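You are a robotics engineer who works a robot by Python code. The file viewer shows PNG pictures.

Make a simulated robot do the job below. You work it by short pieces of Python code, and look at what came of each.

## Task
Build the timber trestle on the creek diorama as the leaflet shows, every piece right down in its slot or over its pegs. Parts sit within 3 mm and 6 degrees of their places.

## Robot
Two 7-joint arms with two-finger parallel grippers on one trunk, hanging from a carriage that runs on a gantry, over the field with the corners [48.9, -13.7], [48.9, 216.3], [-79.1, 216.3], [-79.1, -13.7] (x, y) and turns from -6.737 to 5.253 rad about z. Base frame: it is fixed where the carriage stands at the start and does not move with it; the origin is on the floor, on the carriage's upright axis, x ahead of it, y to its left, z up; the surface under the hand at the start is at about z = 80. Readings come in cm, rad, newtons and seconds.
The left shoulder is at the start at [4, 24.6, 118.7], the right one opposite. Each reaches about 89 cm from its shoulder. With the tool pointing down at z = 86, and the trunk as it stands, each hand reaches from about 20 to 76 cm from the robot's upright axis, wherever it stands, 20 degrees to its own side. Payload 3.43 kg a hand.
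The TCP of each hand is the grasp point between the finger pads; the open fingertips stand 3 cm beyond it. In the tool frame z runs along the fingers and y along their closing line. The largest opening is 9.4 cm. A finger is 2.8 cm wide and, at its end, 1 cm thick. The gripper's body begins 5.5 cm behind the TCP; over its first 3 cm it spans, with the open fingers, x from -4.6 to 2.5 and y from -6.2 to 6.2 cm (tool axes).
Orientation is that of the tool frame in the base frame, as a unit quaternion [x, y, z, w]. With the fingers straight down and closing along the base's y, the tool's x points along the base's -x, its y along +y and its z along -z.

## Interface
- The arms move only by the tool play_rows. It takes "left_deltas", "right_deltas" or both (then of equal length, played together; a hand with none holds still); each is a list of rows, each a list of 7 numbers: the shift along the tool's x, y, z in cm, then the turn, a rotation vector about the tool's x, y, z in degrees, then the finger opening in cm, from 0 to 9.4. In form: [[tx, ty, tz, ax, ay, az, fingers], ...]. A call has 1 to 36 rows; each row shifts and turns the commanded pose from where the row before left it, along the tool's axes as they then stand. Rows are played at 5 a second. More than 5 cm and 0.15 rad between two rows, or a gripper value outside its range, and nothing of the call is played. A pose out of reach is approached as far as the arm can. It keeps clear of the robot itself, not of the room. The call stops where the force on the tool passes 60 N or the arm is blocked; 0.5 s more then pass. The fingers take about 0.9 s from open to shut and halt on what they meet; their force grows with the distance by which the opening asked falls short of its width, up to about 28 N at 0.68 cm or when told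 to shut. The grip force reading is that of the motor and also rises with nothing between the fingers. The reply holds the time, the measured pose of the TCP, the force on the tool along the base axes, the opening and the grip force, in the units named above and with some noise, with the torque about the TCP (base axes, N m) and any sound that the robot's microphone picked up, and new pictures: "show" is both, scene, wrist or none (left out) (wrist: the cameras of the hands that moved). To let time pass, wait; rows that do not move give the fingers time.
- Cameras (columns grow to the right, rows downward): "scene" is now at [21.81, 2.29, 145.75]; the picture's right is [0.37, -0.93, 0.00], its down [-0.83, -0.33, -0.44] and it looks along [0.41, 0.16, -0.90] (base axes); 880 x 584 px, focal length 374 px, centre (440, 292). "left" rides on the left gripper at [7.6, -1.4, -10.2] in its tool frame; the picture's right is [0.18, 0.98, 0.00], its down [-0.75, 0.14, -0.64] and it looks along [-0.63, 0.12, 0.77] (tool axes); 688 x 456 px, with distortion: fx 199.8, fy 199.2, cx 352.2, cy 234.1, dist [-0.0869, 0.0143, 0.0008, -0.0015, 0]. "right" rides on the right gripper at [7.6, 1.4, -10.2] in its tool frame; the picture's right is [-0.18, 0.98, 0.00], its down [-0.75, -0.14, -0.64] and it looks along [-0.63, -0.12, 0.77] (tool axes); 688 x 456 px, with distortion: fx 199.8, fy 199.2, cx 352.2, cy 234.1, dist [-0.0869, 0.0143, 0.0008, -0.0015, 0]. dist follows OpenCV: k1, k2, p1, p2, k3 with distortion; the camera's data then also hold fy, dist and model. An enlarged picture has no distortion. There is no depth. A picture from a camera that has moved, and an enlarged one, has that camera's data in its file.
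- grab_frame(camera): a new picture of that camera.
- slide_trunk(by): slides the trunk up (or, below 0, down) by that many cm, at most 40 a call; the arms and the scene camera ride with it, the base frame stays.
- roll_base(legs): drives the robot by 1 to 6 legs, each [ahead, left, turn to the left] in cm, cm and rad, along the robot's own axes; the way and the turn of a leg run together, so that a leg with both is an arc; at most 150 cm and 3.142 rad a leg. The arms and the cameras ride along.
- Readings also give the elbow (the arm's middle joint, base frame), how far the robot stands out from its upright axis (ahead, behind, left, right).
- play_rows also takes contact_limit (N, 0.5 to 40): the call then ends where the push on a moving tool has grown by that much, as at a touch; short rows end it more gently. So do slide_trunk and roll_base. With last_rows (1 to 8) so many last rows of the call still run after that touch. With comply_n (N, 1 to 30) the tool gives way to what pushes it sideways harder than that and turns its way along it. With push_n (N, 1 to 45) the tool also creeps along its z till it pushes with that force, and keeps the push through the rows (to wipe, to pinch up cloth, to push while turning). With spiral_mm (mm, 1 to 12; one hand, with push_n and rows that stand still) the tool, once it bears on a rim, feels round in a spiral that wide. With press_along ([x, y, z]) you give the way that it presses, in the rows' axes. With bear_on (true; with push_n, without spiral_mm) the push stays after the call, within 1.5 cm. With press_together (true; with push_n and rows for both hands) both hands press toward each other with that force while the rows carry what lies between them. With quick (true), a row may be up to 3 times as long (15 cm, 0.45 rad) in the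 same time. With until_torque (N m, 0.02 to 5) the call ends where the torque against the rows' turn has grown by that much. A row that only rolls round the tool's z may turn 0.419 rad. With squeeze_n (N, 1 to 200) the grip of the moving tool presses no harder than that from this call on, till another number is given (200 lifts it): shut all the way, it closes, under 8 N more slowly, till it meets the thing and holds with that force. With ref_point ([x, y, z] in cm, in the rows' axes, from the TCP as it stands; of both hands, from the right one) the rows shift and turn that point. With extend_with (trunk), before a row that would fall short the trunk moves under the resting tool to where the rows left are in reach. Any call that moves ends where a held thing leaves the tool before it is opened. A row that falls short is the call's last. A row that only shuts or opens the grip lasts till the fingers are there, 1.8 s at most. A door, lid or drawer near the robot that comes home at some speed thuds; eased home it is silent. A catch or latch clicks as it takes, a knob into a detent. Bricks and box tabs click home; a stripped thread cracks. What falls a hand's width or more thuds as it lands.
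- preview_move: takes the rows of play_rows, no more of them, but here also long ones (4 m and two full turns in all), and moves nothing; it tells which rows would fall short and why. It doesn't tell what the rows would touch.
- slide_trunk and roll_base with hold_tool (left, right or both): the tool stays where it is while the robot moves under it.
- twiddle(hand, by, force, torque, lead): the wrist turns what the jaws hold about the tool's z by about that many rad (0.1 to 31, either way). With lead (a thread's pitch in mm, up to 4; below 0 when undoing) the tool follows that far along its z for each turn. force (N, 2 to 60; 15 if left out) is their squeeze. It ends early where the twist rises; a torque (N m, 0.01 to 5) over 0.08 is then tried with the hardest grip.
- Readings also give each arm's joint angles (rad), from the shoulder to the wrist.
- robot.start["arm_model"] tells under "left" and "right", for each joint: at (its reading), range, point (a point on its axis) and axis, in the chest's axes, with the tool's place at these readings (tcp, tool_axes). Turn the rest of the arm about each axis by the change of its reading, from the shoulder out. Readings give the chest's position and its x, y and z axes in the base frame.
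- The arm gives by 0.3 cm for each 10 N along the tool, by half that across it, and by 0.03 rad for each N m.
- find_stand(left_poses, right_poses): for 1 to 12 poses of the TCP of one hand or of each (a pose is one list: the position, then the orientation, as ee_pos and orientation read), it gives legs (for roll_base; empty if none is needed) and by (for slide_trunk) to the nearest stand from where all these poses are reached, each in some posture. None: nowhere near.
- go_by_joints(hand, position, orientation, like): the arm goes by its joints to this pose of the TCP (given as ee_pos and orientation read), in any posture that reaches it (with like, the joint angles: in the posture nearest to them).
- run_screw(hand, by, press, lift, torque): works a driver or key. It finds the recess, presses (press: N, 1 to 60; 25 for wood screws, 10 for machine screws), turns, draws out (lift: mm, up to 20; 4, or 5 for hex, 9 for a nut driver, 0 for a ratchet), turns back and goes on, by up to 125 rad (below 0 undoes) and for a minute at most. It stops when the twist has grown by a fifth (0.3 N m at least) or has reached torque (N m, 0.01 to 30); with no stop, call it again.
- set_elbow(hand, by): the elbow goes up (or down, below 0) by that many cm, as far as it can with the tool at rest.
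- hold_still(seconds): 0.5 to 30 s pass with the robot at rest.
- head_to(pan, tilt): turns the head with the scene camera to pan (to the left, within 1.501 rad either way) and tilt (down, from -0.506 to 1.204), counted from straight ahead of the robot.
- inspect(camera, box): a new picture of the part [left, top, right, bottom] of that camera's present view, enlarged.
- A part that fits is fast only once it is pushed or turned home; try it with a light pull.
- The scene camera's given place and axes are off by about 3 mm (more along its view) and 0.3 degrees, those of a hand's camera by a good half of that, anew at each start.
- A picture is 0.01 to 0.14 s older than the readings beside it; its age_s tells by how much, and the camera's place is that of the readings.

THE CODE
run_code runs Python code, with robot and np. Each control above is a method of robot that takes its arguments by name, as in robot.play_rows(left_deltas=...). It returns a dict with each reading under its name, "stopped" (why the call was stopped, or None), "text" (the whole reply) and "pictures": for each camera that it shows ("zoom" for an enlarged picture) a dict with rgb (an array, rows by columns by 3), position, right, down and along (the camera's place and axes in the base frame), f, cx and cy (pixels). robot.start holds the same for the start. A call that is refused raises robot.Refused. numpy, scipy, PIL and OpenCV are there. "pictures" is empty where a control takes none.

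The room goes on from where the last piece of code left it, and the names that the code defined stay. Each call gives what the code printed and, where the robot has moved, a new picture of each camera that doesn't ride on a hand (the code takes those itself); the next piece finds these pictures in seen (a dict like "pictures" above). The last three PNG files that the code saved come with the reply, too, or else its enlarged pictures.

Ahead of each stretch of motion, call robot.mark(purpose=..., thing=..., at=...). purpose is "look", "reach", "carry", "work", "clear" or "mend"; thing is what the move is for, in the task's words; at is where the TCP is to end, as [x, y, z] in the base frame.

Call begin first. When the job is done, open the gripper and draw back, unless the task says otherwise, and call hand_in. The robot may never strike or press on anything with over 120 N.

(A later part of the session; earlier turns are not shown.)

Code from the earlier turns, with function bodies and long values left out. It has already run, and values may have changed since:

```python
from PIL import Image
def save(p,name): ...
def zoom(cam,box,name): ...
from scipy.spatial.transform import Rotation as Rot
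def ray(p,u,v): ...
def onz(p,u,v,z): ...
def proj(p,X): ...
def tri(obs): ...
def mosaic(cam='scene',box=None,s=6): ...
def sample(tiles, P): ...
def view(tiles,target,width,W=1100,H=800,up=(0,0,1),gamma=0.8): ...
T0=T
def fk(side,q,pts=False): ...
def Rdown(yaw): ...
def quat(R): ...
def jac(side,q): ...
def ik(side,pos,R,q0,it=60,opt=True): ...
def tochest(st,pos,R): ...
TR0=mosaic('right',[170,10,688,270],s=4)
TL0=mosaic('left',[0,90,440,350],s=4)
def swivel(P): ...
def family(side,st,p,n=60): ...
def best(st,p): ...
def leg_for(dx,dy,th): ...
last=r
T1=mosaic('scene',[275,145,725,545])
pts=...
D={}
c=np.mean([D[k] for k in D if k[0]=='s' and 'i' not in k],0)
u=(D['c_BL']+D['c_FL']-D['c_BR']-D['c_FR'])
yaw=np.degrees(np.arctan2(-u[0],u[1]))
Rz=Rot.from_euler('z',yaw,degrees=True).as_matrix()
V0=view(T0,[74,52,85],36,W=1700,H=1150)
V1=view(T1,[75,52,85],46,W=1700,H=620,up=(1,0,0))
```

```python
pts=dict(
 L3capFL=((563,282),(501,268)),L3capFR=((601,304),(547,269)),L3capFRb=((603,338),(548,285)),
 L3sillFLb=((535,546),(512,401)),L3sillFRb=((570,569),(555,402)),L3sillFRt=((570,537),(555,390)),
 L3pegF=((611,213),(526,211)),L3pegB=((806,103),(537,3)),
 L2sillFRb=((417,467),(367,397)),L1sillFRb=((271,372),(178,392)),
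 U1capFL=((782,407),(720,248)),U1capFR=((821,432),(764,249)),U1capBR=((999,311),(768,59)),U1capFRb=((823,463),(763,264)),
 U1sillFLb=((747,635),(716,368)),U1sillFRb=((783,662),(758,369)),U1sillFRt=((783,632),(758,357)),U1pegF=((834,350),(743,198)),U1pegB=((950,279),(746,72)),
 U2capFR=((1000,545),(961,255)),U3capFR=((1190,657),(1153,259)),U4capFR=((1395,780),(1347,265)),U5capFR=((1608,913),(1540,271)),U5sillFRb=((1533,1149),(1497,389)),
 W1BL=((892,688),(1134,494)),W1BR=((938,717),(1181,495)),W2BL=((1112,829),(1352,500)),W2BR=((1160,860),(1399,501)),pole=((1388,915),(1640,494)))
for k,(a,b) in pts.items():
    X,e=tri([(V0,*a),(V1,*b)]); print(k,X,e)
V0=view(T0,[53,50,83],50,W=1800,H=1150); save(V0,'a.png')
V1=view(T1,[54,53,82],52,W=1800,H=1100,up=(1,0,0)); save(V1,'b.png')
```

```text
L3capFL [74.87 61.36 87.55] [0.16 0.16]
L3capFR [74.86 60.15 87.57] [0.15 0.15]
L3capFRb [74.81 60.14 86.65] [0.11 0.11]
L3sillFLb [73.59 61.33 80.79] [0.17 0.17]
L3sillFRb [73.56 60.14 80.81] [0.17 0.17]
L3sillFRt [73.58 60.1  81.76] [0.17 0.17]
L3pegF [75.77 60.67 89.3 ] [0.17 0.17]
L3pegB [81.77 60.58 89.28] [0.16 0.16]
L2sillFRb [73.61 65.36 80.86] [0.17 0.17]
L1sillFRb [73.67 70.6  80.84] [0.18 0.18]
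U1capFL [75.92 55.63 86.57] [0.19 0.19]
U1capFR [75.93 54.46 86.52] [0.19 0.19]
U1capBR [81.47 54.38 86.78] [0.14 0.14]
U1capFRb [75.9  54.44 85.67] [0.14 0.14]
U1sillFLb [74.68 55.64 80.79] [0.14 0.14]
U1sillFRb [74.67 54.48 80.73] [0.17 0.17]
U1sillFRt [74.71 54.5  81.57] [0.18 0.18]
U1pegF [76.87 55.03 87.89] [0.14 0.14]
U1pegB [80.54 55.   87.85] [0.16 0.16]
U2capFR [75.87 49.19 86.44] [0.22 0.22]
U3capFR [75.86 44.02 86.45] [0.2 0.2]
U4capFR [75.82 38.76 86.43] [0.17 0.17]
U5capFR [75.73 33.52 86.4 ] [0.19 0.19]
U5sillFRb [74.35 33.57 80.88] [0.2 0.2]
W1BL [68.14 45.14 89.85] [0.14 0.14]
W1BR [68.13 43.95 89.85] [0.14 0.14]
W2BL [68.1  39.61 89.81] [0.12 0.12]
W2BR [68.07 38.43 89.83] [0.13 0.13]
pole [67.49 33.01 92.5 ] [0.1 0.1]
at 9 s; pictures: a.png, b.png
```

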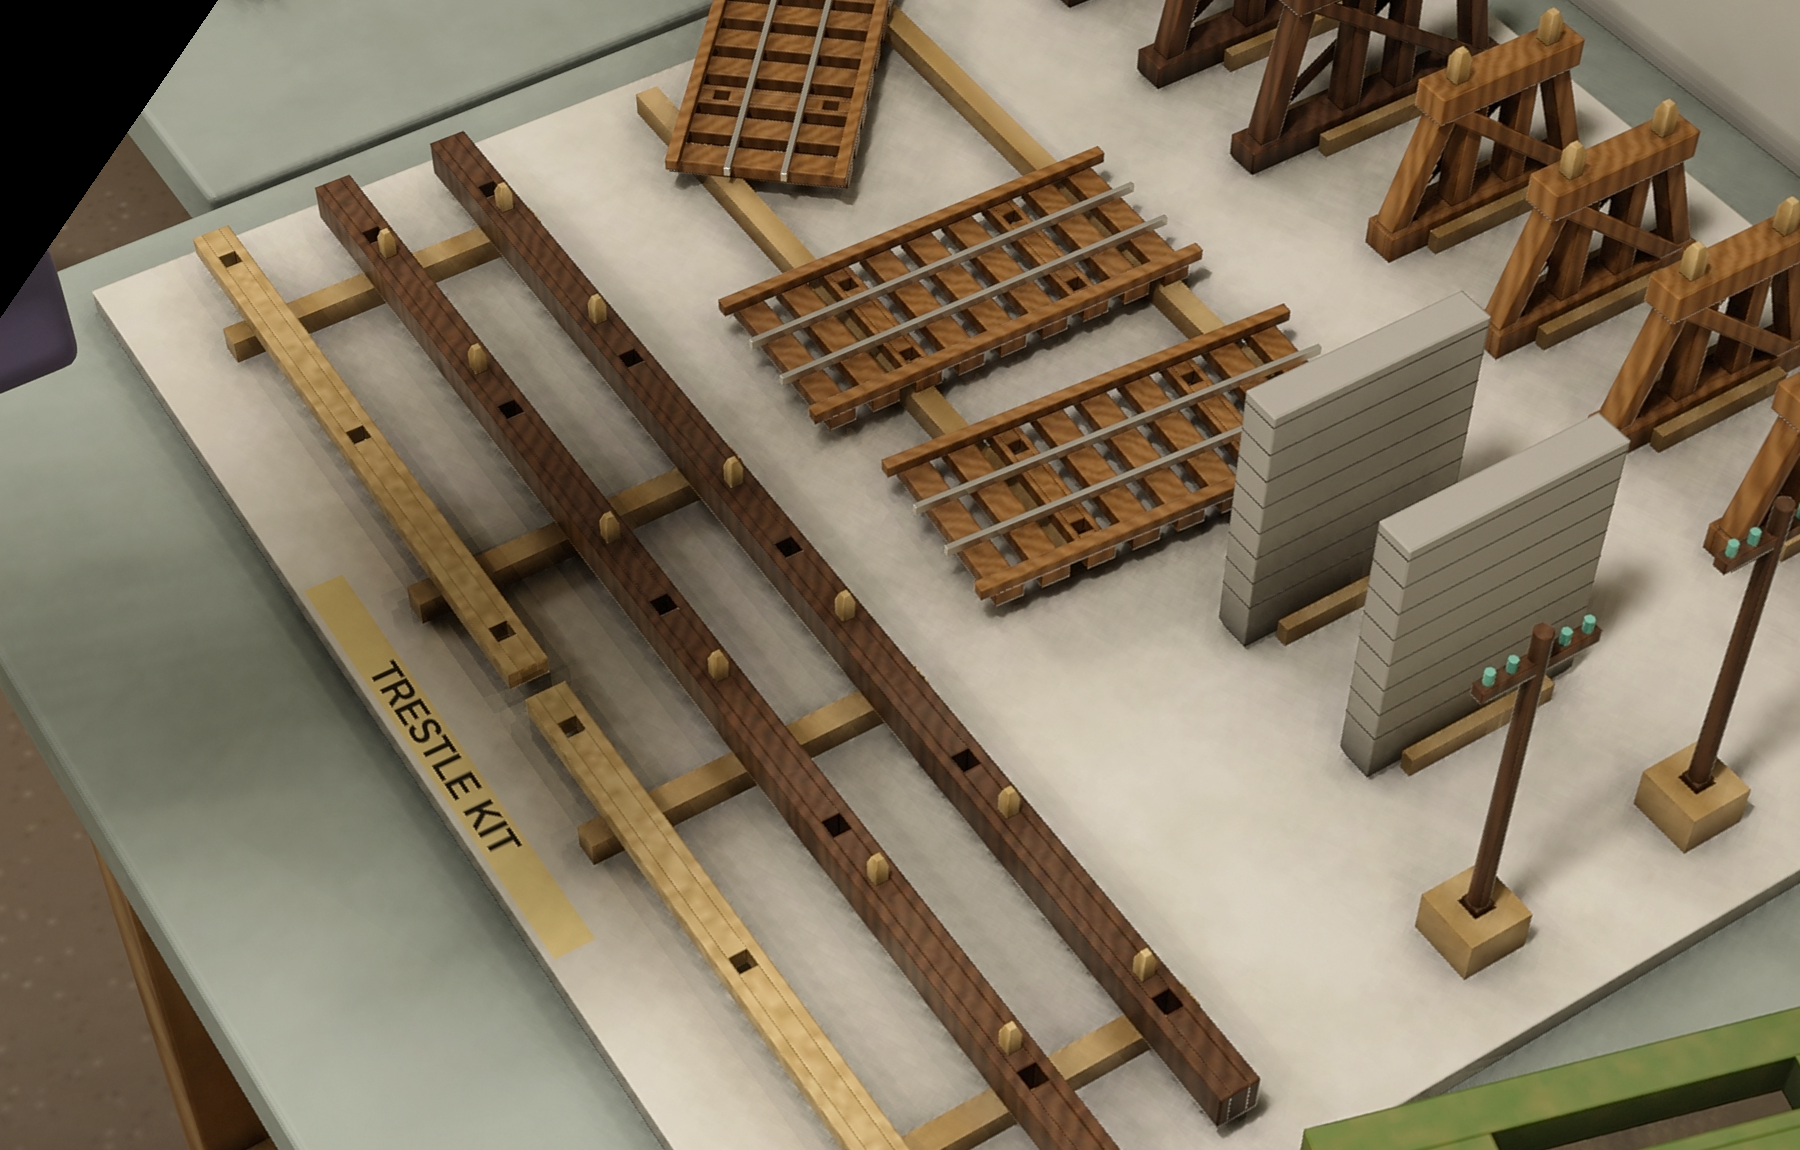

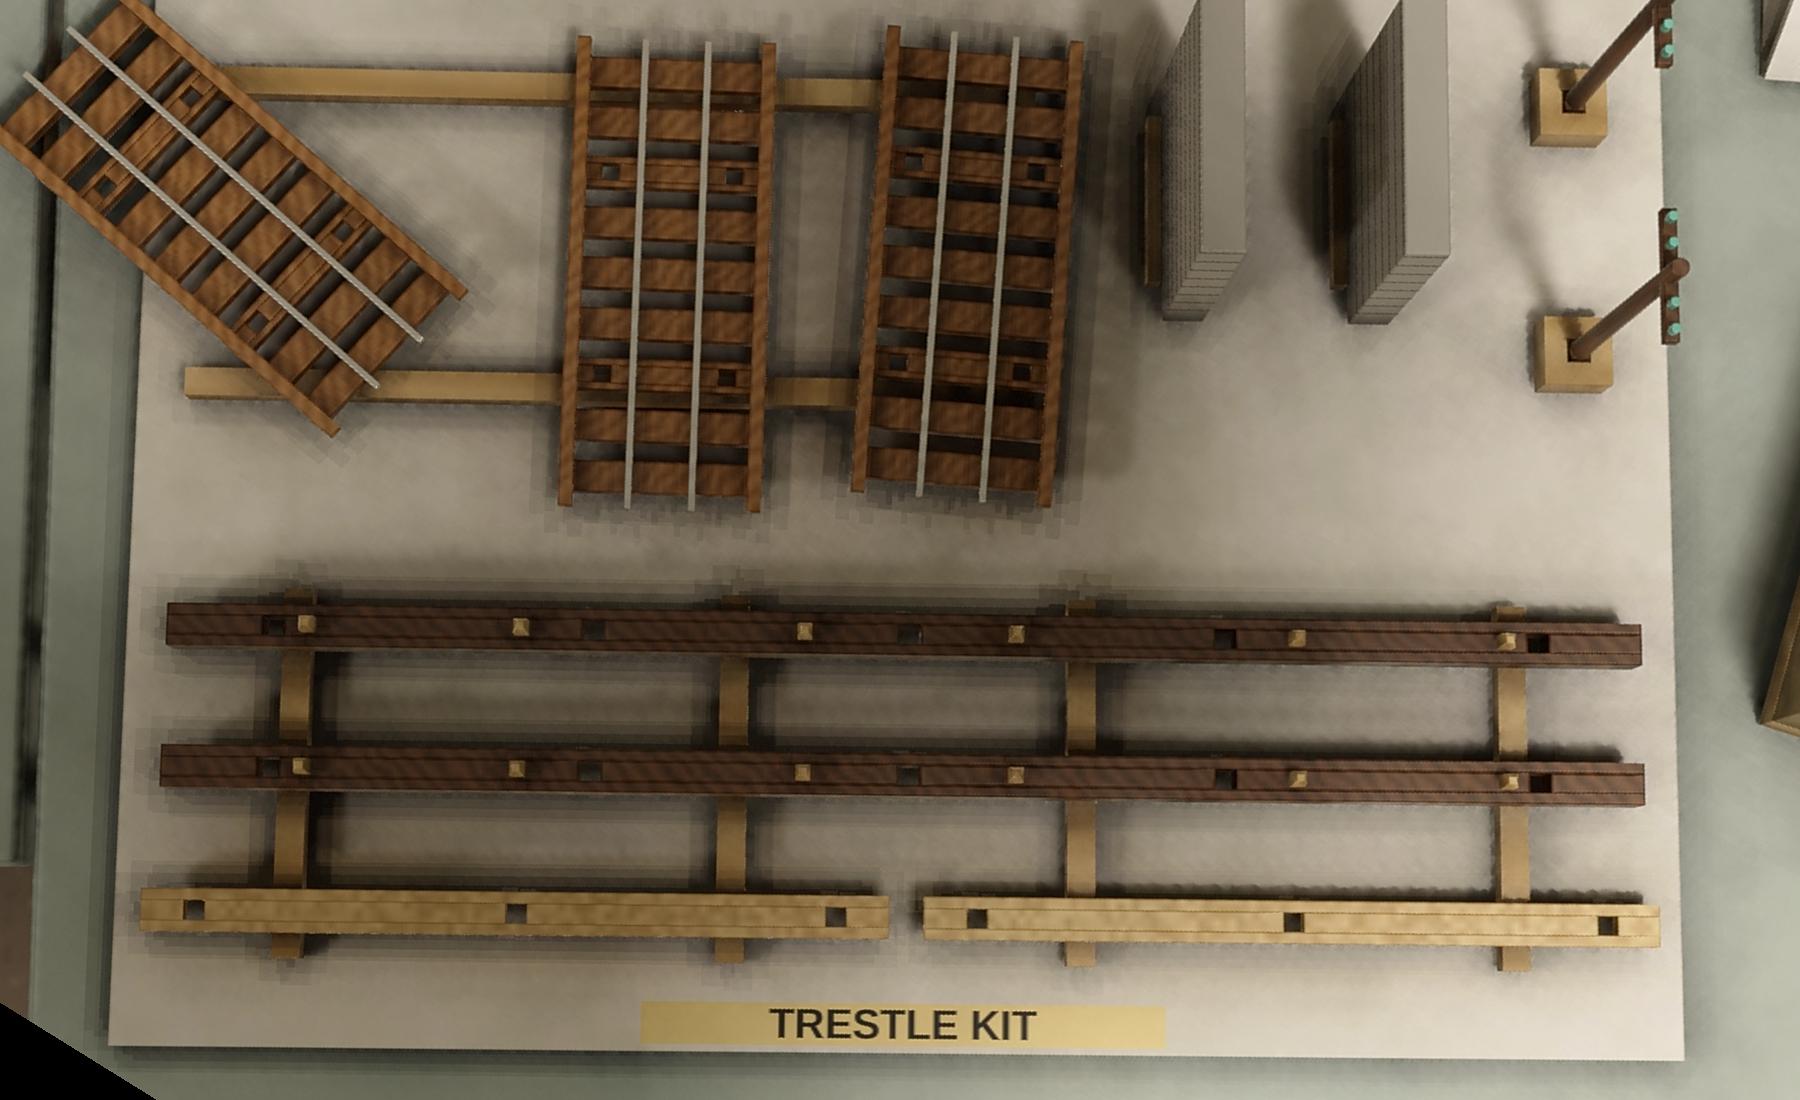

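```python
pts=dict(
 G1h1=((230,259),(193,910)),G1h2=((358,434),(516,913)),G1h3=((501,630),(836,917)),G2h1=((570,726),(977,919)),G2h2=((741,961),(1293,922)),
 G1_FL=((193,238),(140,929)),G1_BL=((231,226),(141,888)),G1_FR=((512,677),(889,937)),G1_BR=((549,661),(888,897)),
 S1h1=((373,235),(269,767)),S1h2=((510,409),(589,771)),S1h3=((664,604),(908,775)),S1h4=((835,825),(1226,779)),S1h5=((1031,1076),(1541,783)),
 S2h1=((489,190),(272,626)),S2h3=((788,547),(909,635)),S2h5=((1167,1001),(1538,644)),
 S2_FL=((431,144),(166,643)),S2_BL=((464,131),(167,603)),S2_FR=((1222,1098),(1641,664)),S2_BR=((1260,1079),(1641,625)),
 S2p1=((504,184),(306,621)),S2p2=((597,296),(521,625)),S2p3=((733,458),(805,629)),S2p4=((845,592),(1017,632)),S2p5=((1009,788),(1299,636)),S2p6=((1145,950),(1509,639)),
 D2hBL=((1010,216),(609,172)),D2hBR=((1071,283),(735,177)),D2hFL=((845,284),(602,373)),D2hFR=((908,354),(727,378)),
 D2gFL=((719,301),(558,503)),D2gBR=((1202,249),(776,43)),D2gBL=((1098,147),(578,36)),D2gFR=((815,413),(760,509)),
 D3hBL=((1190,377),(914,162)),D3hFL=((1015,446),(899,362)),D3hFR=((1079,525),(1022,373)),
 D1hFL=((722,95),(259,322)),D1hFR=((830,105),(344,230)),
 W1FL=((1247,394),(1200,251)),W1FR=((1276,420),(1246,253)),W1FLb=((1220,618),(1162,320)),W1FRb=((1245,646),(1204,321)),W2FR=((1411,552),(1450,256)),W2FRb=((1368,777),(1388,324)),
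 P1top=((1543,630),(1681,266)),P1hole=((1477,905),(1578,348)),P2top=((1786,503),(1674,-14)),P2hole=((1698,780),(1575,102)),
 P1blkFL=((1421,903),(1541,384)),P1blkFR=((1469,949),(1613,385)),P1blkFRb=((1465,978),(1608,393)),
 trayFL=((93,292),(108,1045)),batten=((636,93),(185,394)))
for k,(a,b) in pts.items():
    X,e=tri([(V0,*a),(V1,*b)]); print(k,X,e)
```

```text
G1h1 [43.43 72.98 82.23] [0.21 0.21]
G1h2 [43.35 63.93 82.2 ] [0.22 0.22]
G1h3 [43.25 54.89 82.16] [0.22 0.22]
G2h1 [43.2  50.89 82.09] [0.22 0.22]
G2h2 [43.13 41.86 81.97] [0.22 0.22]
G1_FL [42.88 74.44 82.29] [0.23 0.23]
G1_BL [44.09 74.45 82.18] [0.17 0.17]
G1_FR [42.72 53.38 81.98] [0.19 0.19]
G1_BR [43.87 53.4  81.89] [0.18 0.18]
S1h1 [47.4  70.87 82.86] [0.22 0.22]
S1h2 [47.34 61.89 82.75] [0.2 0.2]
S1h3 [47.28 52.86 82.67] [0.18 0.18]
S1h4 [47.17 43.81 82.61] [0.21 0.21]
S1h5 [47.09 34.76 82.52] [0.21 0.21]
S2h1 [51.44 70.91 82.76] [0.2 0.2]
S2h3 [51.29 52.83 82.65] [0.18 0.18]
S2h5 [51.13 34.71 82.53] [0.17 0.17]
S2_FL [50.93 73.88 82.8 ] [0.2 0.2]
S2_BL [52.09 73.88 82.8 ] [0.18 0.18]
S2_FR [50.57 31.73 82.5 ] [0.16 0.16]
S2_BR [51.7  31.68 82.44] [0.16 0.16]
S2p1 [51.47 69.8  83.79] [0.19 0.19]
S2p2 [51.39 63.79 83.75] [0.18 0.18]
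S2p3 [51.32 55.81 83.67] [0.18 0.18]
S2p4 [51.28 49.81 83.58] [0.17 0.17]
S2p5 [51.2  41.78 83.5 ] [0.17 0.17]
S2p6 [51.15 35.76 83.45] [0.17 0.17]
D2hBL [64.96 61.61 82.04] [0.19 0.19]
D2hBR [64.78 57.94 82.09] [0.24 0.24]
D2hFL [58.92 61.74 82.06] [0.23 0.23]
D2hFR [58.83 58.11 82.02] [0.21 0.21]
D2gFL [55.07 62.92 82.37] [0.2 0.2]
D2gBR [68.82 56.74 82.4 ] [0.18 0.18]
D2gBL [69.   62.54 82.35] [0.17 0.17]
D2gFR [54.91 57.12 82.45] [0.21 0.21]
D3hBL [65.36 52.67 82.  ] [0.19 0.19]
D3hFL [59.33 53.12 82.02] [0.22 0.22]
D3hFR [59.05 49.52 82.  ] [0.2 0.2]
D1hFL [60.38 71.64 82.14] [0.19 0.19]
D1hFR [63.11 69.28 82.13] [0.22 0.22]
W1FL [60.92 45.25 89.72] [0.13 0.13]
W1FR [60.87 44.01 89.81] [0.11 0.11]
W1FLb [60.95 45.26 80.82] [0.17 0.17]
W1FRb [60.91 44.02 80.84] [0.18 0.18]
W2FR [60.84 38.49 89.78] [0.11 0.11]
W2FRb [60.89 38.52 80.74] [0.18 0.18]
P1top [59.89 33.07 92.62] [0.15 0.15]
P1hole [59.97 33.11 81.77] [0.19 0.19]
P2top [67.49 32.97 92.6 ] [0.13 0.13]
P2hole [67.45 32.99 81.9 ] [0.14 0.14]
P1blkFL [58.98 34.14 81.41] [0.16 0.16]
P1blkFR [58.85 32.13 81.84] [0.19 0.19]
P1blkFRb [58.82 32.   80.74] [0.2 0.2]
trayFL [39.66 75.53 80.78] [0.21 0.21]
batten [58.33 73.79 81.68] [0.2 0.2]
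at 9 s; pictures: none, as the robot has not moved
```

```python
src=r'''
import numpy as np, cv2
from scipy.spatial.transform import Rotation as Rot
from scipy.optimize import least_squares
from scipy.ndimage import gaussian_filter1d
DIM=dict(sp=9.07,zb=0.8,zs=1.45,sox=5.85,soy=1.12,six=5.28,siy=0.63,zk=7.85,kx=7.55,ky=24.3,ke=11.3,kt=16.5,zf=8.4,fx=4.47,fy=0.93,
 wy=22.5,wsx=3.66,wsy=0.62,px=6.07,py=21.8,ph=0.33,pg=0.24,fpz=0.5,
 Lsx=5.2,Lt=0.6,Lsh=0.92,Lcx=3.9,LH=6.75,Lch=0.92,Lpx=3.02,Lph=1.3,
 Usx=4.0,Ut=0.6,Ush=0.9,Ucx=2.8,UH=5.75,Uch=0.9,Upx=1.83,Uph=0.9,
 Gl=10.55,Gw=0.6,Gh=0.6,Gq=0.29,Sl=21.1,Sw=0.6,Sh=1.2,Sq=0.29,dp=14.0,dh=3.01,Spg=0.21,
 Dl=6.97,Dw=2.9,Dgw=0.42,Dgz=0.95,Dtz=0.55,Dq=0.26,Dr=0.92,Drw=0.09,Drz=0.9,Dtw=0.47,Dtp=1.51,
 Wx=3.6,Wt=0.6,WH=9.0,PH=11.8,Pr=0.27,Pax=1.8,Paz=10.9,Paw=0.22,Pah=0.2,Tx=23.0,Ty=22.6)
EI=np.array([(0,1),(2,3),(4,5),(6,7),(0,2),(1,3),(4,6),(5,7),(0,4),(1,5),(2,6),(3,7)])
CS=np.array([[i&1,(i>>1)&1,(i>>2)&1] for i in range(8)])
def bx(x0,x1,y0,y1,z0,z1): return np.where(CS,[x1,y1,z1],[x0,y0,z0]).astype(float)
def rect(cx,cy,hx,hy,z):
    p=np.array([[cx-hx,cy-hy,z],[cx+hx,cy-hy,z],[cx+hx,cy+hy,z],[cx-hx,cy+hy,z]]); return np.stack([p,np.roll(p,-1,0)],1)
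def post(x0,x1,z0,z1,w,t):
    b=bx(-w,w,-t,t,z0,z1); b[:4,0]+=x0; b[4:,0]+=x1; return b
def peg(x,y,h,z0,z1): return bx(x-h,x+h,y-h,y+h,z0,z1)
NB=[0,1,2,3,4,5,6,7,8,9,10,11]; TOP=[2,3,6,7]; VERT=[8,9,10,11]
def model(kind,d):
    E=[];B=[]
    def add(b,idx=NB):
        B.append(b)
        if len(idx): E.append(b[EI[idx]])
    if kind=='dio':
        for k in (-1,0,1):
            y=k*d['sp']; E.append(rect(0,y,d['sox'],d['soy'],d['zs'])); E.append(rect(0,y,d['six'],d['siy'],d['zs']))
            for s in (-1,1):
                add(bx(-d['sox'],d['sox'],*sorted([y+s*d['siy'],y+s*d['soy']]),d['zb'],d['zs']),[]); add(bx(*sorted([s*d['six'],s*d['sox']]),y-d['siy'],y+d['siy'],d['zb'],d['zs']),[])
        add(bx(-d['kx'],d['kx'],-d['ky'],d['ky'],0,d['zb']),[4,5])
        for s in (-1,1):
            y=2*s*d['sp']; add(bx(-d['fx'],d['fx'],y-d['fy'],y+d['fy'],d['zk'],d['zf']),TOP)
            E.append(rect(0,s*d['wy'],d['wsx'],d['wsy'],d['zk'])); E.append(rect(d['px'],s*d['py'],d['ph'],d['ph'],d['zk']))
            b=bx(-d['kx'],d['kx'],s*d['kt'],s*d['ky'],d['zb'],d['zk']); b[[0,1],1]=s*d['ke']; B.append(b); E.append(b[EI[[3,6,7,10,11,0]]])
            for t in (-1,1): add(peg(t*d['Lpx'],y,d['pg'],d['zf'],d['zf']+d['fpz']),VERT)
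    elif kind in 'LU':
        g=lambda n:d[kind+n]; t=g('t')
        add(bx(-g('sx'),g('sx'),-t,t,0,g('sh'))); add(bx(-g('cx'),g('cx'),-t,t,g('H')-g('ch'),g('H')))
        for s in (-1,1):
            add(peg(s*g('px'),0,d['pg'],g('H'),g('H')+g('ph')),VERT)
            add(post(s*(g('sx')-.6),s*(g('cx')-.6),g('sh'),g('H')-g('ch'),.45,.45),[]); add(post(s*g('cx')*.31,s*g('cx')*.31,g('sh'),g('H')-g('ch'),.45,.45),[])
    elif kind=='G':
        add(bx(-d['Gw'],d['Gw'],-d['Gl'],d['Gl'],0,d['Gh']))
        for k in (-1,0,1): E.append(rect(0,k*d['sp'],d['Gq'],d['Gq'],d['Gh']))
    elif kind=='S':
        add(bx(-d['Sw'],d['Sw'],-d['Sl'],d['Sl'],0,d['Sh']))
        for k in range(-2,3): E.append(rect(0,k*d['sp'],d['Sq'],d['Sq'],d['Sh']))
        for k in (-1,0,1):
            for s in (-1,1): add(peg(0,k*d['dp']+s*d['dh'],d['Spg'],d['Sh'],d['Sh']+.55),VERT)
    elif kind=='D':
        for s in (-1,1):
            add(bx(*sorted([s*d['Dw'],s*(d['Dw']-d['Dgw'])]),-d['Dl'],d['Dl'],d['Dtz'],d['Dgz']))
            add(bx(s*d['Dr']-d['Drw'],s*d['Dr']+d['Drw'],-d['Dl'],d['Dl'],d['Dtz'],d['Drz']),TOP)
            for t in (-1,1): E.append(rect(s*d['Upx'],t*d['dh'],d['Dq'],d['Dq'],d['Dtz']))
        for k in range(-4,5): add(bx(-d['Dw'],d['Dw'],k*d['Dtp']-d['Dtw'],k*d['Dtp']+d['Dtw'],0,d['Dtz']),[0,1,2,3,4,5,8,9,10,11])
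    elif kind=='W': add(bx(-d['Wx'],d['Wx'],-d['Wt'],d['Wt'],0,d['WH']))
    elif kind=='P':
        add(peg(0,0,d['Pr']*.85,0,d['PH']),[]); add(bx(-d['Pax'],d['Pax'],-d['Paw'],d['Paw'],d['Paz']-d['Pah'],d['Paz']+d['Pah']))
    elif kind=='T': E.append(rect(0,0,d['Tx'],d['Ty'],0))
    return np.concatenate(E),B
def pose_R(p): return Rot.from_euler('ZYX',[p[3],p[5],p[4]],degrees=True).as_matrix()   # p=x,y,z,yaw,rx,ry
def pose_T(p): T=np.eye(4); T[:3,:3]=pose_R(p); T[:3,3]=p[:3]; return T
def T_pose(T):
    e=Rot.from_matrix(T[:3,:3]).as_euler('ZYX',degrees=True); return np.r_[T[:3,3],e[0],e[2],e[1]]
FA=[(0,1,2),(4,5,6),(0,1,4),(2,3,6),(0,2,4),(1,3,5)]
def planes(b):
    c=b.mean(0); N=[];O=[]
    for i,j,k in FA:
        n=np.cross(b[j]-b[i],b[k]-b[i]); n/=np.linalg.norm(n)+1e-12
        if n@(c-b[i])>0: n=-n
        N.append(n);O.append(n@b[i])
    return np.array(N),np.array(O)
def hidden(o,X,boxes,shr=0.02):
    h=np.zeros(len(X),bool); D=X-o
    for b in boxes:
        N,O=planes(b); num=(O-shr)-N@o; den=D@N.T
        with np.errstate(divide='ignore',invalid='ignore'): t=num/den
        t0=np.where(den<0,t,-np.inf).max(1); t1=np.where(den>0,t,np.inf).min(1)
        h|=(t0<t1)&(t0<1)&(t1>0)
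    return h
class View:
    def __init__(s,tiles,cam,name='',tool=None,f=None):
        s.cam=cam; s.name=name; s.tool=tool
        s.pos=np.mean([p['position'] for p in tiles],0)
        R=np.mean([[p['right'],p['down'],p['along']] for p in tiles],0); u,_,v=np.linalg.svd(R); s.R=u@v
        s.f=f or min(max(p['f'] for p in tiles),2244.5 if cam=='scene' else 1200)
        lo=np.min([[-p['cx']/p['f'],-p['cy']/p.get('fy',p['f'])] for p in tiles],0); hi=np.max([[(p['rgb'].shape[1]-p['cx'])/p['f'],(p['rgb'].shape[0]-p['cy'])/p.get('fy',p['f'])] for p in tiles],0)
        W,H=np.ceil((hi-lo)*s.f).astype(int); s.c=-lo*s.f-0.5
        s.im=np.zeros((H,W,3),np.uint8); s.q=np.zeros((H,W),np.float32)
        for p in tiles:
            h,w,_=p['rgb'].shape; kx=s.f/p['f']; ky=s.f/p.get('fy',p['f'])
            M=np.array([[kx,0,s.c[0]-kx*(p['cx']-.5)],[0,ky,s.c[1]-ky*(p['cy']-.5)]])
            m=np.minimum.outer(np.minimum(np.arange(h),np.arange(h)[::-1]),np.minimum(np.arange(w),np.arange(w)[::-1])).astype(np.float32)
            a=cv2.warpAffine(p['rgb'],M,(int(W),int(H)),flags=cv2.INTER_CUBIC); m=cv2.warpAffine(m,M,(int(W),int(H)))
            k=m>s.q; s.im[k]=a[k]; s.q[k]=m[k]
        s.q=s.q>1; s.adj=np.zeros(6); s.parts={}; s.held={}; s.occ=[]; s.mask=None
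    def campose(s,cal,adj=None):
        c=cal[s.cam]; a=s.adj if adj is None else adj
        R=Rot.from_rotvec(np.radians(c[3:6]+a[3:6])).as_matrix()@s.R
        return s.pos+s.R.T@(c[:3]+a[:3]),R,s.f*(1+c[6]/100)
    def proj(s,X,cal,adj=None):
        o,R,f=s.campose(cal,adj); c=(X-o)@R.T; return c[...,:2]/c[...,2:]*f+s.c,c[...,2]
def measure(v,cal,dim,poses,names,rng=0.25,step=0.25,others=None,minc=5):
    """poses: name->(kind,T). returns per part: edge idx, t, measured uv, normal, weight"""
    o,R,f=v.campose(cal); boxes=list(v.occ); M={}
    for n,(kind,T) in poses.items():
        E,B=model(kind,dim); M[n]=E; boxes+=[b@T[:3,:3].T+T[:3,3] for b in B]
    out={}; H,W,_=v.im.shape
    for n in names:
        kind,T=poses[n]; E=M[n]@T[:3,:3].T+T[:3,3]; L=np.linalg.norm(E[:,1]-E[:,0],axis=1)
        cnt=np.maximum(1,np.round(np.where(L>3,3/step+(L-3)/step/2,L/step))).astype(int); ei=np.repeat(np.arange(len(E)),cnt); tt=np.concatenate([(np.arange(c)+.5)/c for c in cnt])
        X=E[ei,0]+(E[ei,1]-E[ei,0])*tt[:,None]; dX=(E[ei,1]-E[ei,0])/L[ei,None]
        uv,z=v.proj(X,cal); k=(z>2)&(uv[:,0]>12)&(uv[:,0]<W-13)&(uv[:,1]>12)&(uv[:,1]<H-13)
        k[k]=v.q[uv[k,1].astype(int),uv[k,0].astype(int)]
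        if v.mask is not None: k[k]=~v.mask[uv[k,1].astype(int),uv[k,0].astype(int)]
        if k.any(): k[k]=~hidden(o,X[k],boxes)
        if not k.any(): continue
        ei,tt,X,dX,uv,z=ei[k],tt[k],X[k],dX[k],uv[k],z[k]
        tg=v.proj(X+0.05*dX,cal)[0]-uv; ln=np.linalg.norm(tg,axis=1); tg/=ln[:,None]; nr=np.stack([-tg[:,1],tg[:,0]],1)
        ppc=f/z; hl=np.clip(ln/0.05*0.09,0.7,8); rp=np.clip(rng*ppc,1.6,60); ext=np.ceil(rp.max())+6
        ss=np.arange(-ext,ext+.01,0.5); prof=0
        for a in np.linspace(-1,1,7):
            P=uv[:,None]+ss[None,:,None]*nr[:,None]+(a*hl)[:,None,None]*tg[:,None]
            prof=prof+np.sqrt(cv2.remap(v.im,P[...,0].astype(np.float32),P[...,1].astype(np.float32),cv2.INTER_LINEAR).astype(np.float32)*128)/7
        g=np.linalg.norm(gaussian_filter1d(prof,2.0,axis=1,order=1),axis=2)*2
        pk=(g[:,1:-1]>g[:,:-2])&(g[:,1:-1]>=g[:,2:]); sc=np.where(pk&(np.abs(ss[1:-1])<=rp[:,None]),g[:,1:-1]*np.exp(-.5*(ss[1:-1]/(rp[:,None]*.7))**2),0)
        i=sc.argmax(1)+1; r=np.arange(len(i)); a,b,c=g[r,i-1],g[r,i],g[r,i+1]; off=ss[i]+0.5*0.5*(a-c)/np.minimum(a-2*b+c,-1e-6)
        k=(sc.max(1)>0)&(b>minc*.5)&(ln/0.05/ppc>0.15)
        if k.any(): out[n]=dict(ei=ei[k],t=tt[k],uv=(uv+off[:,None]*nr)[k],n=nr[k],w=np.minimum(1,b[k]/(2.5*minc))**.5,ppc=ppc[k])
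    return out
def overlay(v,cal,dim,poses,names=None,center=None,width=None,W=1100,H=800,up=(0,0,1),draw=True,gamma=0.75):
    o,R,f=v.campose(cal); a=np.array(center,float)-o; D=np.linalg.norm(a); a/=D
    r=np.cross(a,up); r/=np.linalg.norm(r); d=np.cross(a,r); ff=W*D/width; Rv=np.array([r,d,a])
    Kv=np.array([[ff,0,W/2],[0,ff,H/2],[0,0,1]]); K=np.array([[f,0,v.c[0]],[0,f,v.c[1]],[0,0,1]])
    im=cv2.warpPerspective(v.im,K@R@Rv.T@np.linalg.inv(Kv),(W,H),flags=cv2.INTER_CUBIC|cv2.WARP_INVERSE_MAP); im=(255*(im/255.)**gamma).astype(np.uint8)
    if draw:
        boxes=list(v.occ)
        for n,(kind,T) in poses.items(): boxes+=[b@T[:3,:3].T+T[:3,3] for b in model(kind,dim)[1]]
        for n in (names or poses):
            kind,T=poses[n]; E=model(kind,dim)[0]@T[:3,:3].T+T[:3,3]; st=width/W*7
            X=np.concatenate([np.linspace(e[0],e[1],max(2,int(np.linalg.norm(e[1]-e[0])/st))) for e in E]); c=(X-o)@Rv.T; uv=c[:,:2]/c[:,2:]*ff+[W/2,H/2]
            k=(c[:,2]>1)&(uv[:,0]>0)&(uv[:,0]<W)&(uv[:,1]>0)&(uv[:,1]<H); X=X[k]; uv=uv[k]
            if len(X):
                for p in uv[~hidden(o,X,boxes)]: cv2.circle(im,(int(p[0]*16),int(p[1]*16)),14,(0,255,255) if kind!='dio' else (255,0,60),-1,cv2.LINE_AA,4)
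    return dict(rgb=im,position=o,right=r,down=d,along=a,f=ff,cx=W/2,cy=H/2)
'''
open('mv.py','w').write(src); exec(src)
print([ (p['f'],p.get('fy'),p['cx'],p['cy'],p['position'],p['along']) for p in TR0[:4]])
v0=View(T0,'scene','s0'); v1=View(T1,'scene','s1'); vr0=View(TR0,'right','r0',f=800); vl0=View(TL0,'left','l0',f=800)
print(v0.im.shape,v1.im.shape,vr0.im.shape,vl0.im.shape)
Image.fromarray(vr0.im).resize((1600,int(1600*vr0.im.shape[0]/vr0.im.shape[1]))).save('a.png')
Image.fromarray(vl0.im).resize((1600,int(1600*vl0.im.shape[0]/vl0.im.shape[1]))).save('b.png')
```

```text
[(622.1, None, 684.6, 805.8, array([ 38.45,   7.04, 123.93]), array([ 0.63, -0.12, -0.77])), (635.6, None, 271.1, 814.1, array([ 38.45,   7.04, 123.93]), array([ 0.63, -0.12, -0.77])), (616.4, None, -129.3, 805.0, array([ 38.45,   7.04, 123.93]), array([ 0.63, -0.12, -0.77])), (649.7, None, -572.6, 845.6, array([ 38.45,   7.04, 123.93]), array([ 0.63, -0.12, -0.77]))]
(2340, 3240, 3) (2400, 2700, 3) (1225, 2433, 3) (1203, 1976, 3)
at 9 s; pictures: a.png, b.png
```

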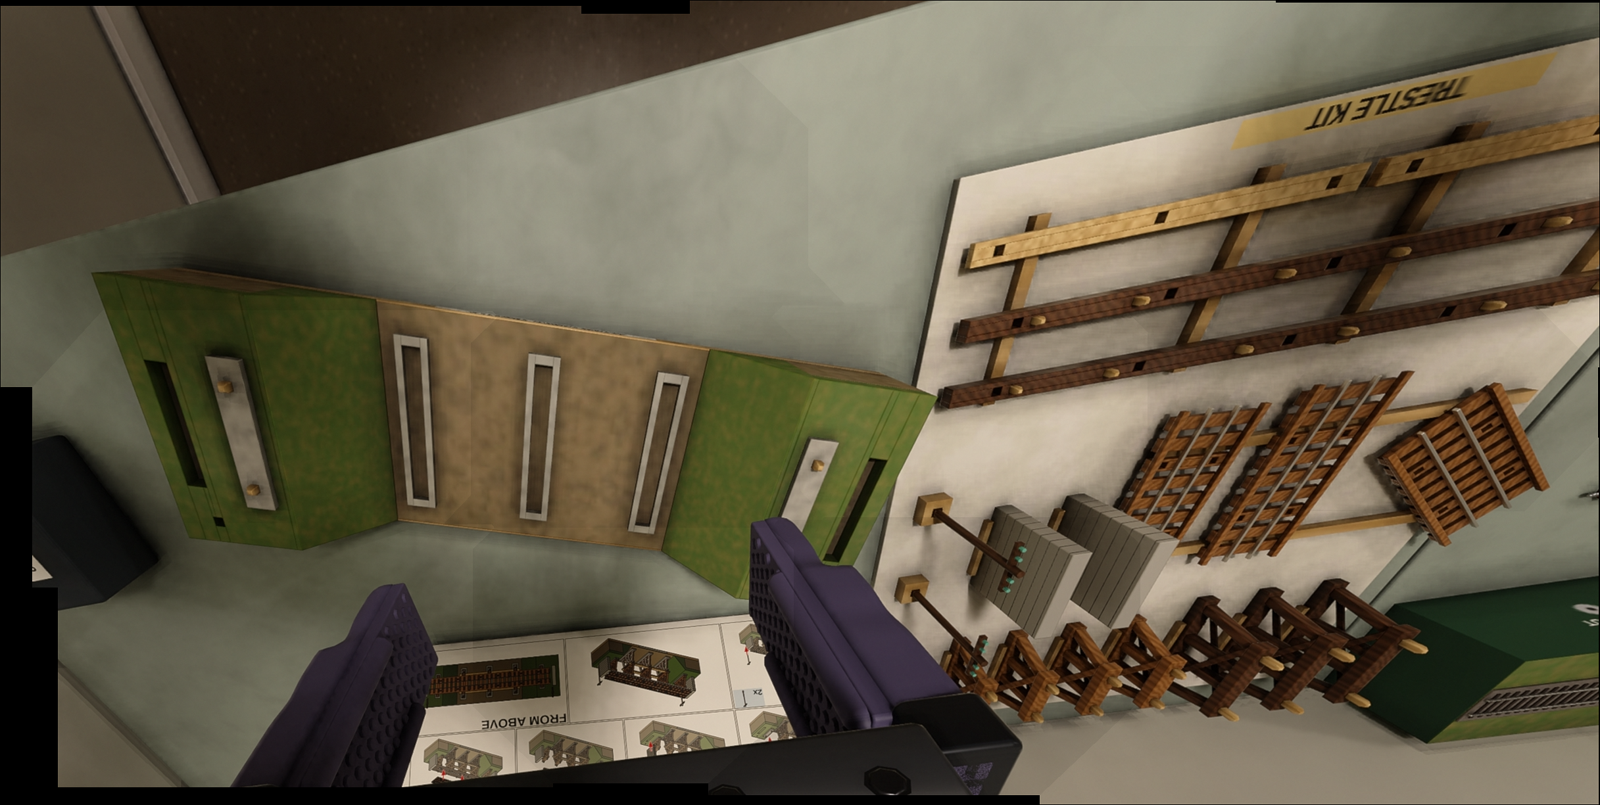

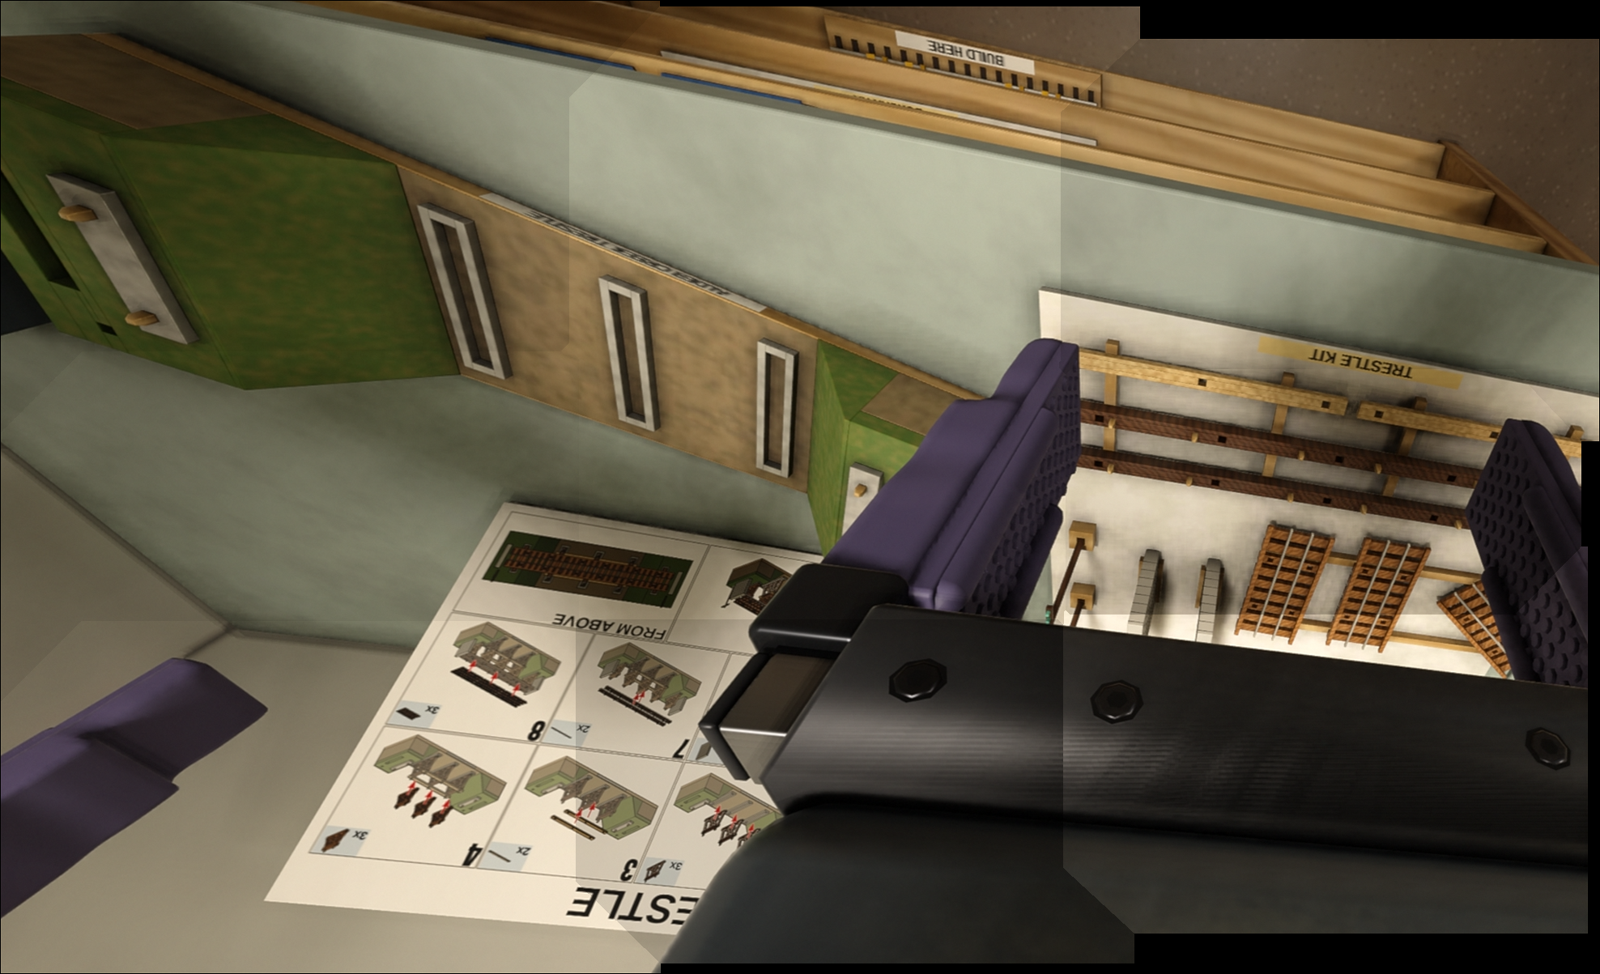

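```python
TR1=mosaic('right',[150,40,560,270],s=4)
vr1=View(TR1,'right','r1',f=800)
src2=r'''
def toolT(r,side='right'):
    T=np.eye(4); T[:3,:3]=Rot.from_quat(r[side+'_orientation']).as_matrix(); T[:3,3]=r[side+'_ee_pos']; return T
def grip_boxes(T,w):
    B=[bx(-4.7,2.7,-6.4,6.4,-16,-5.4)]
    for s in (-1,1):
        B.append(bx(-1.5,1.5,*sorted([s*(w/2-.05),s*(w/2+1.15)]),-1,3.1)); B.append(bx(-1.55,1.55,*sorted([s*(w/2-.05),s*(w/2+2.2)]),-6,0.6))
    return [b@T[:3,:3].T+T[:3,3] for b in B]
def inst_poses(v,INST):
    P={n:(INST[n][0],pose_T(INST[n][1])) for n in v.parts}
    for n in v.held: P[n]=(INST[n][0],v.tool@pose_T(INST[n][1]))
    return P
def bundle(views,INST,free,cal,dim,fdims=(),fcal=(),rngs=(0.3,0.15,0.08),adj=(0.01,0.01),step=0.3,verbose=True,prior=None,tie=None,only=None,sig=0.012):
    """free: name->list of pose indices. adj: prior sd of per-view correction or None"""
    for rng in rngs:
        Ms=[]
        for v in views:
            P=inst_poses(v,INST); ns=[n for n in P if (only is None or n in only) and n not in getattr(v,'skip',())]
            Ms.append(measure(v,cal,dim,P,ns,rng=rng,step=step))
        keys=[('p',n,i) for n in free for i in free[n]]+[('d',k,0) for k in fdims]+[('c',c,i) for c in fcal for i in range(6)]
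        if adj: keys+=[('a',j,i) for j in range(len(views)) for i in range(6)]
        def get(k): return INST[k[1]][1][k[2]] if k[0]=='p' else dim[k[1]] if k[0]=='d' else cal[k[1]][k[2]] if k[0]=='c' else views[k[1]].adj[k[2]]
        def put(k,x):
            if k[0]=='p': INST[k[1]][1][k[2]]=x
            elif k[0]=='d': dim[k[1]]=x
            elif k[0]=='c': cal[k[1]][k[2]]=x
            else: views[k[1]].adj[k[2]]=x
        blocks=[(j,n) for j,M in enumerate(Ms) for n in M]
        def EE(): return {k:model(k,dim)[0] for k in set(INST[n][0] for j,n in blocks)}
        def res(j,n,Ek):
            v=views[j]; m=Ms[j][n]; T=pose_T(INST[n][1]); T=v.tool@T if n in v.held else T
            E=Ek[INST[n][0]][m['ei']]; X=(E[:,0]+(E[:,1]-E[:,0])*m['t'][:,None])@T[:3,:3].T+T[:3,3]
            return ((v.proj(X,cal)[0]-m['uv'])*m['n']).sum(1)/m['ppc']
        x0=np.array([get(k) for k in keys])
        pm=np.array([0 if k[0] in 'ca' else (prior[k[1]][0][k[2]] if (prior and k[0]=='p' and k[1] in prior) else get(k)) for k in keys])
        def psd(k):
            if k[0]=='c': return 0.3 if k[1]=='scene' else 0.17
            if k[0]=='a':
                a=getattr(views[k[1]],'adjsd',None) or adj; return a[k[2]//3]
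            if k[0]=='d': return 0.1
            if prior and k[1] in prior: return prior[k[1]][1][k[2]]
            return 0.5 if k[2]<3 else 3.
        ps=np.array([psd(k) for k in keys])
        for it in range(6):
            Ek=EE(); Ed={}
            for k in fdims: dim[k]+=1e-3; Ed[k]=EE(); dim[k]-=1e-3
            x=np.array([get(k) for k in keys]); A=np.diag(1/ps**2); b=-(x-pm)/ps**2; st={}
            for j,n in blocks:
                r=res(j,n,Ek); m=Ms[j][n]; sg=np.hypot(sig,0.35/m['ppc']); c=np.maximum(sg*1.5,rng*0.5*0.55**it); w=m['w']**2/(1+(r/c)**2)/sg**2/10
                idx=[];J=[]
                for i,k in enumerate(keys):
                    if k[0]=='d':
                        if np.array_equal(Ed[k[1]][INST[n][0]],Ek[INST[n][0]]): continue
                        J.append((res(j,n,Ed[k[1]])-r)/1e-3); idx.append(i)
                    elif (k[0]=='p' and k[1]==n) or (k[0]=='c' and k[1]==views[j].cam) or (k[0]=='a' and k[1]==j):
                        put(k,x[i]+1e-3); J.append((res(j,n,Ek)-r)/1e-3); put(k,x[i]); idx.append(i)
                if idx: J=np.array(J); A[np.ix_(idx,idx)]+=(J*w)@J.T; b[idx]-=(J*w)@r
                st.setdefault(j,[]).append(r)
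            dx=np.linalg.solve(A,b)
            for k,val in zip(keys,x+dx): put(k,val)
        if verbose: print(rng,' '.join('%s:%d/%.3f'%(views[j].name,len(np.concatenate(st[j])),np.median(np.abs(np.concatenate(st[j])))) for j in st))
    return dict(zip(keys,np.sqrt(np.diag(np.linalg.inv(A)))))
'''
open('mv2.py','w').write(src2); exec(src2)
CAL={c:np.zeros(7) for c in ['scene','right','left']}
ty=-0.55
INST={'dio':['dio',[49.11,2.08,79.9,-17.17,0,0]],'T':['T',[62.4,52.7,80.75,ty,0,0]],
 'L1':['L',[78.85,71.15,80.8,ty,0,0]],'L2':['L',[78.8,65.9,80.8,ty,0,0]],'L3':['L',[78.76,60.68,80.8,ty,0,0]],
 'U1':['U',[78.7,55.02,80.78,ty,0,0]],'U2':['U',[78.65,49.78,80.75,ty,0,0]],'U3':['U',[78.62,44.58,80.72,ty,0,0]],'U4':['U',[78.58,39.33,80.7,ty,0,0]],'U5':['U',[78.52,34.1,80.68,ty,0,0]],
 'G1':['G',[43.35,63.93,81.6,ty,0,0]],'G2':['G',[43.13,41.86,81.45,ty,0,0]],'S1':['S',[47.27,52.84,81.5,ty,0,0]],'S2':['S',[51.29,52.82,81.5,ty,0,0]],
 'D1':['D',[63.65,72.8,81.55,-41,0,0]],'D2':['D',[61.87,59.85,81.5,-91.4,0,0]],'D3':['D',[62.2,51.1,81.47,-94.3,0,0]],
 'W1':['W',[64.52,44.59,80.8,ty,0,0]],'W2':['W',[64.47,39.06,80.78,ty,0,0]],'P1':['P',[59.93,33.09,80.8,ty,0,0]],'P2':['P',[67.47,32.98,80.8,ty,0,0]]}
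for n in INST: INST[n][1]=np.array(INST[n][1],float)
VIEWS=[v0,v1,vr0,vr1,vl0]
for v in VIEWS: v.parts=list(INST)
vr0.tool=toolT(robot.start); vr1.tool=toolT(last); vl0.tool=toolT(robot.start,'left')
for v in (vr0,vr1,vl0): v.occ=grip_boxes(v.tool,9.4)
v0.occ=grip_boxes(vr0.tool,9.4)+[bx(36,41,4.5,9.5,121,128)]
save(overlay(v1,CAL,DIM,inst_poses(v1,INST),center=[62,55,83],width=56,W=1500,H=1300,up=(1,0,0)),'a.png')
save(overlay(vr1,CAL,DIM,inst_poses(vr1,INST),center=[62,55,83],width=60,W=1200,H=1000,up=(1,0,0)),'b.png')
```

```text
at 9 s; pictures: a.png, b.png
```

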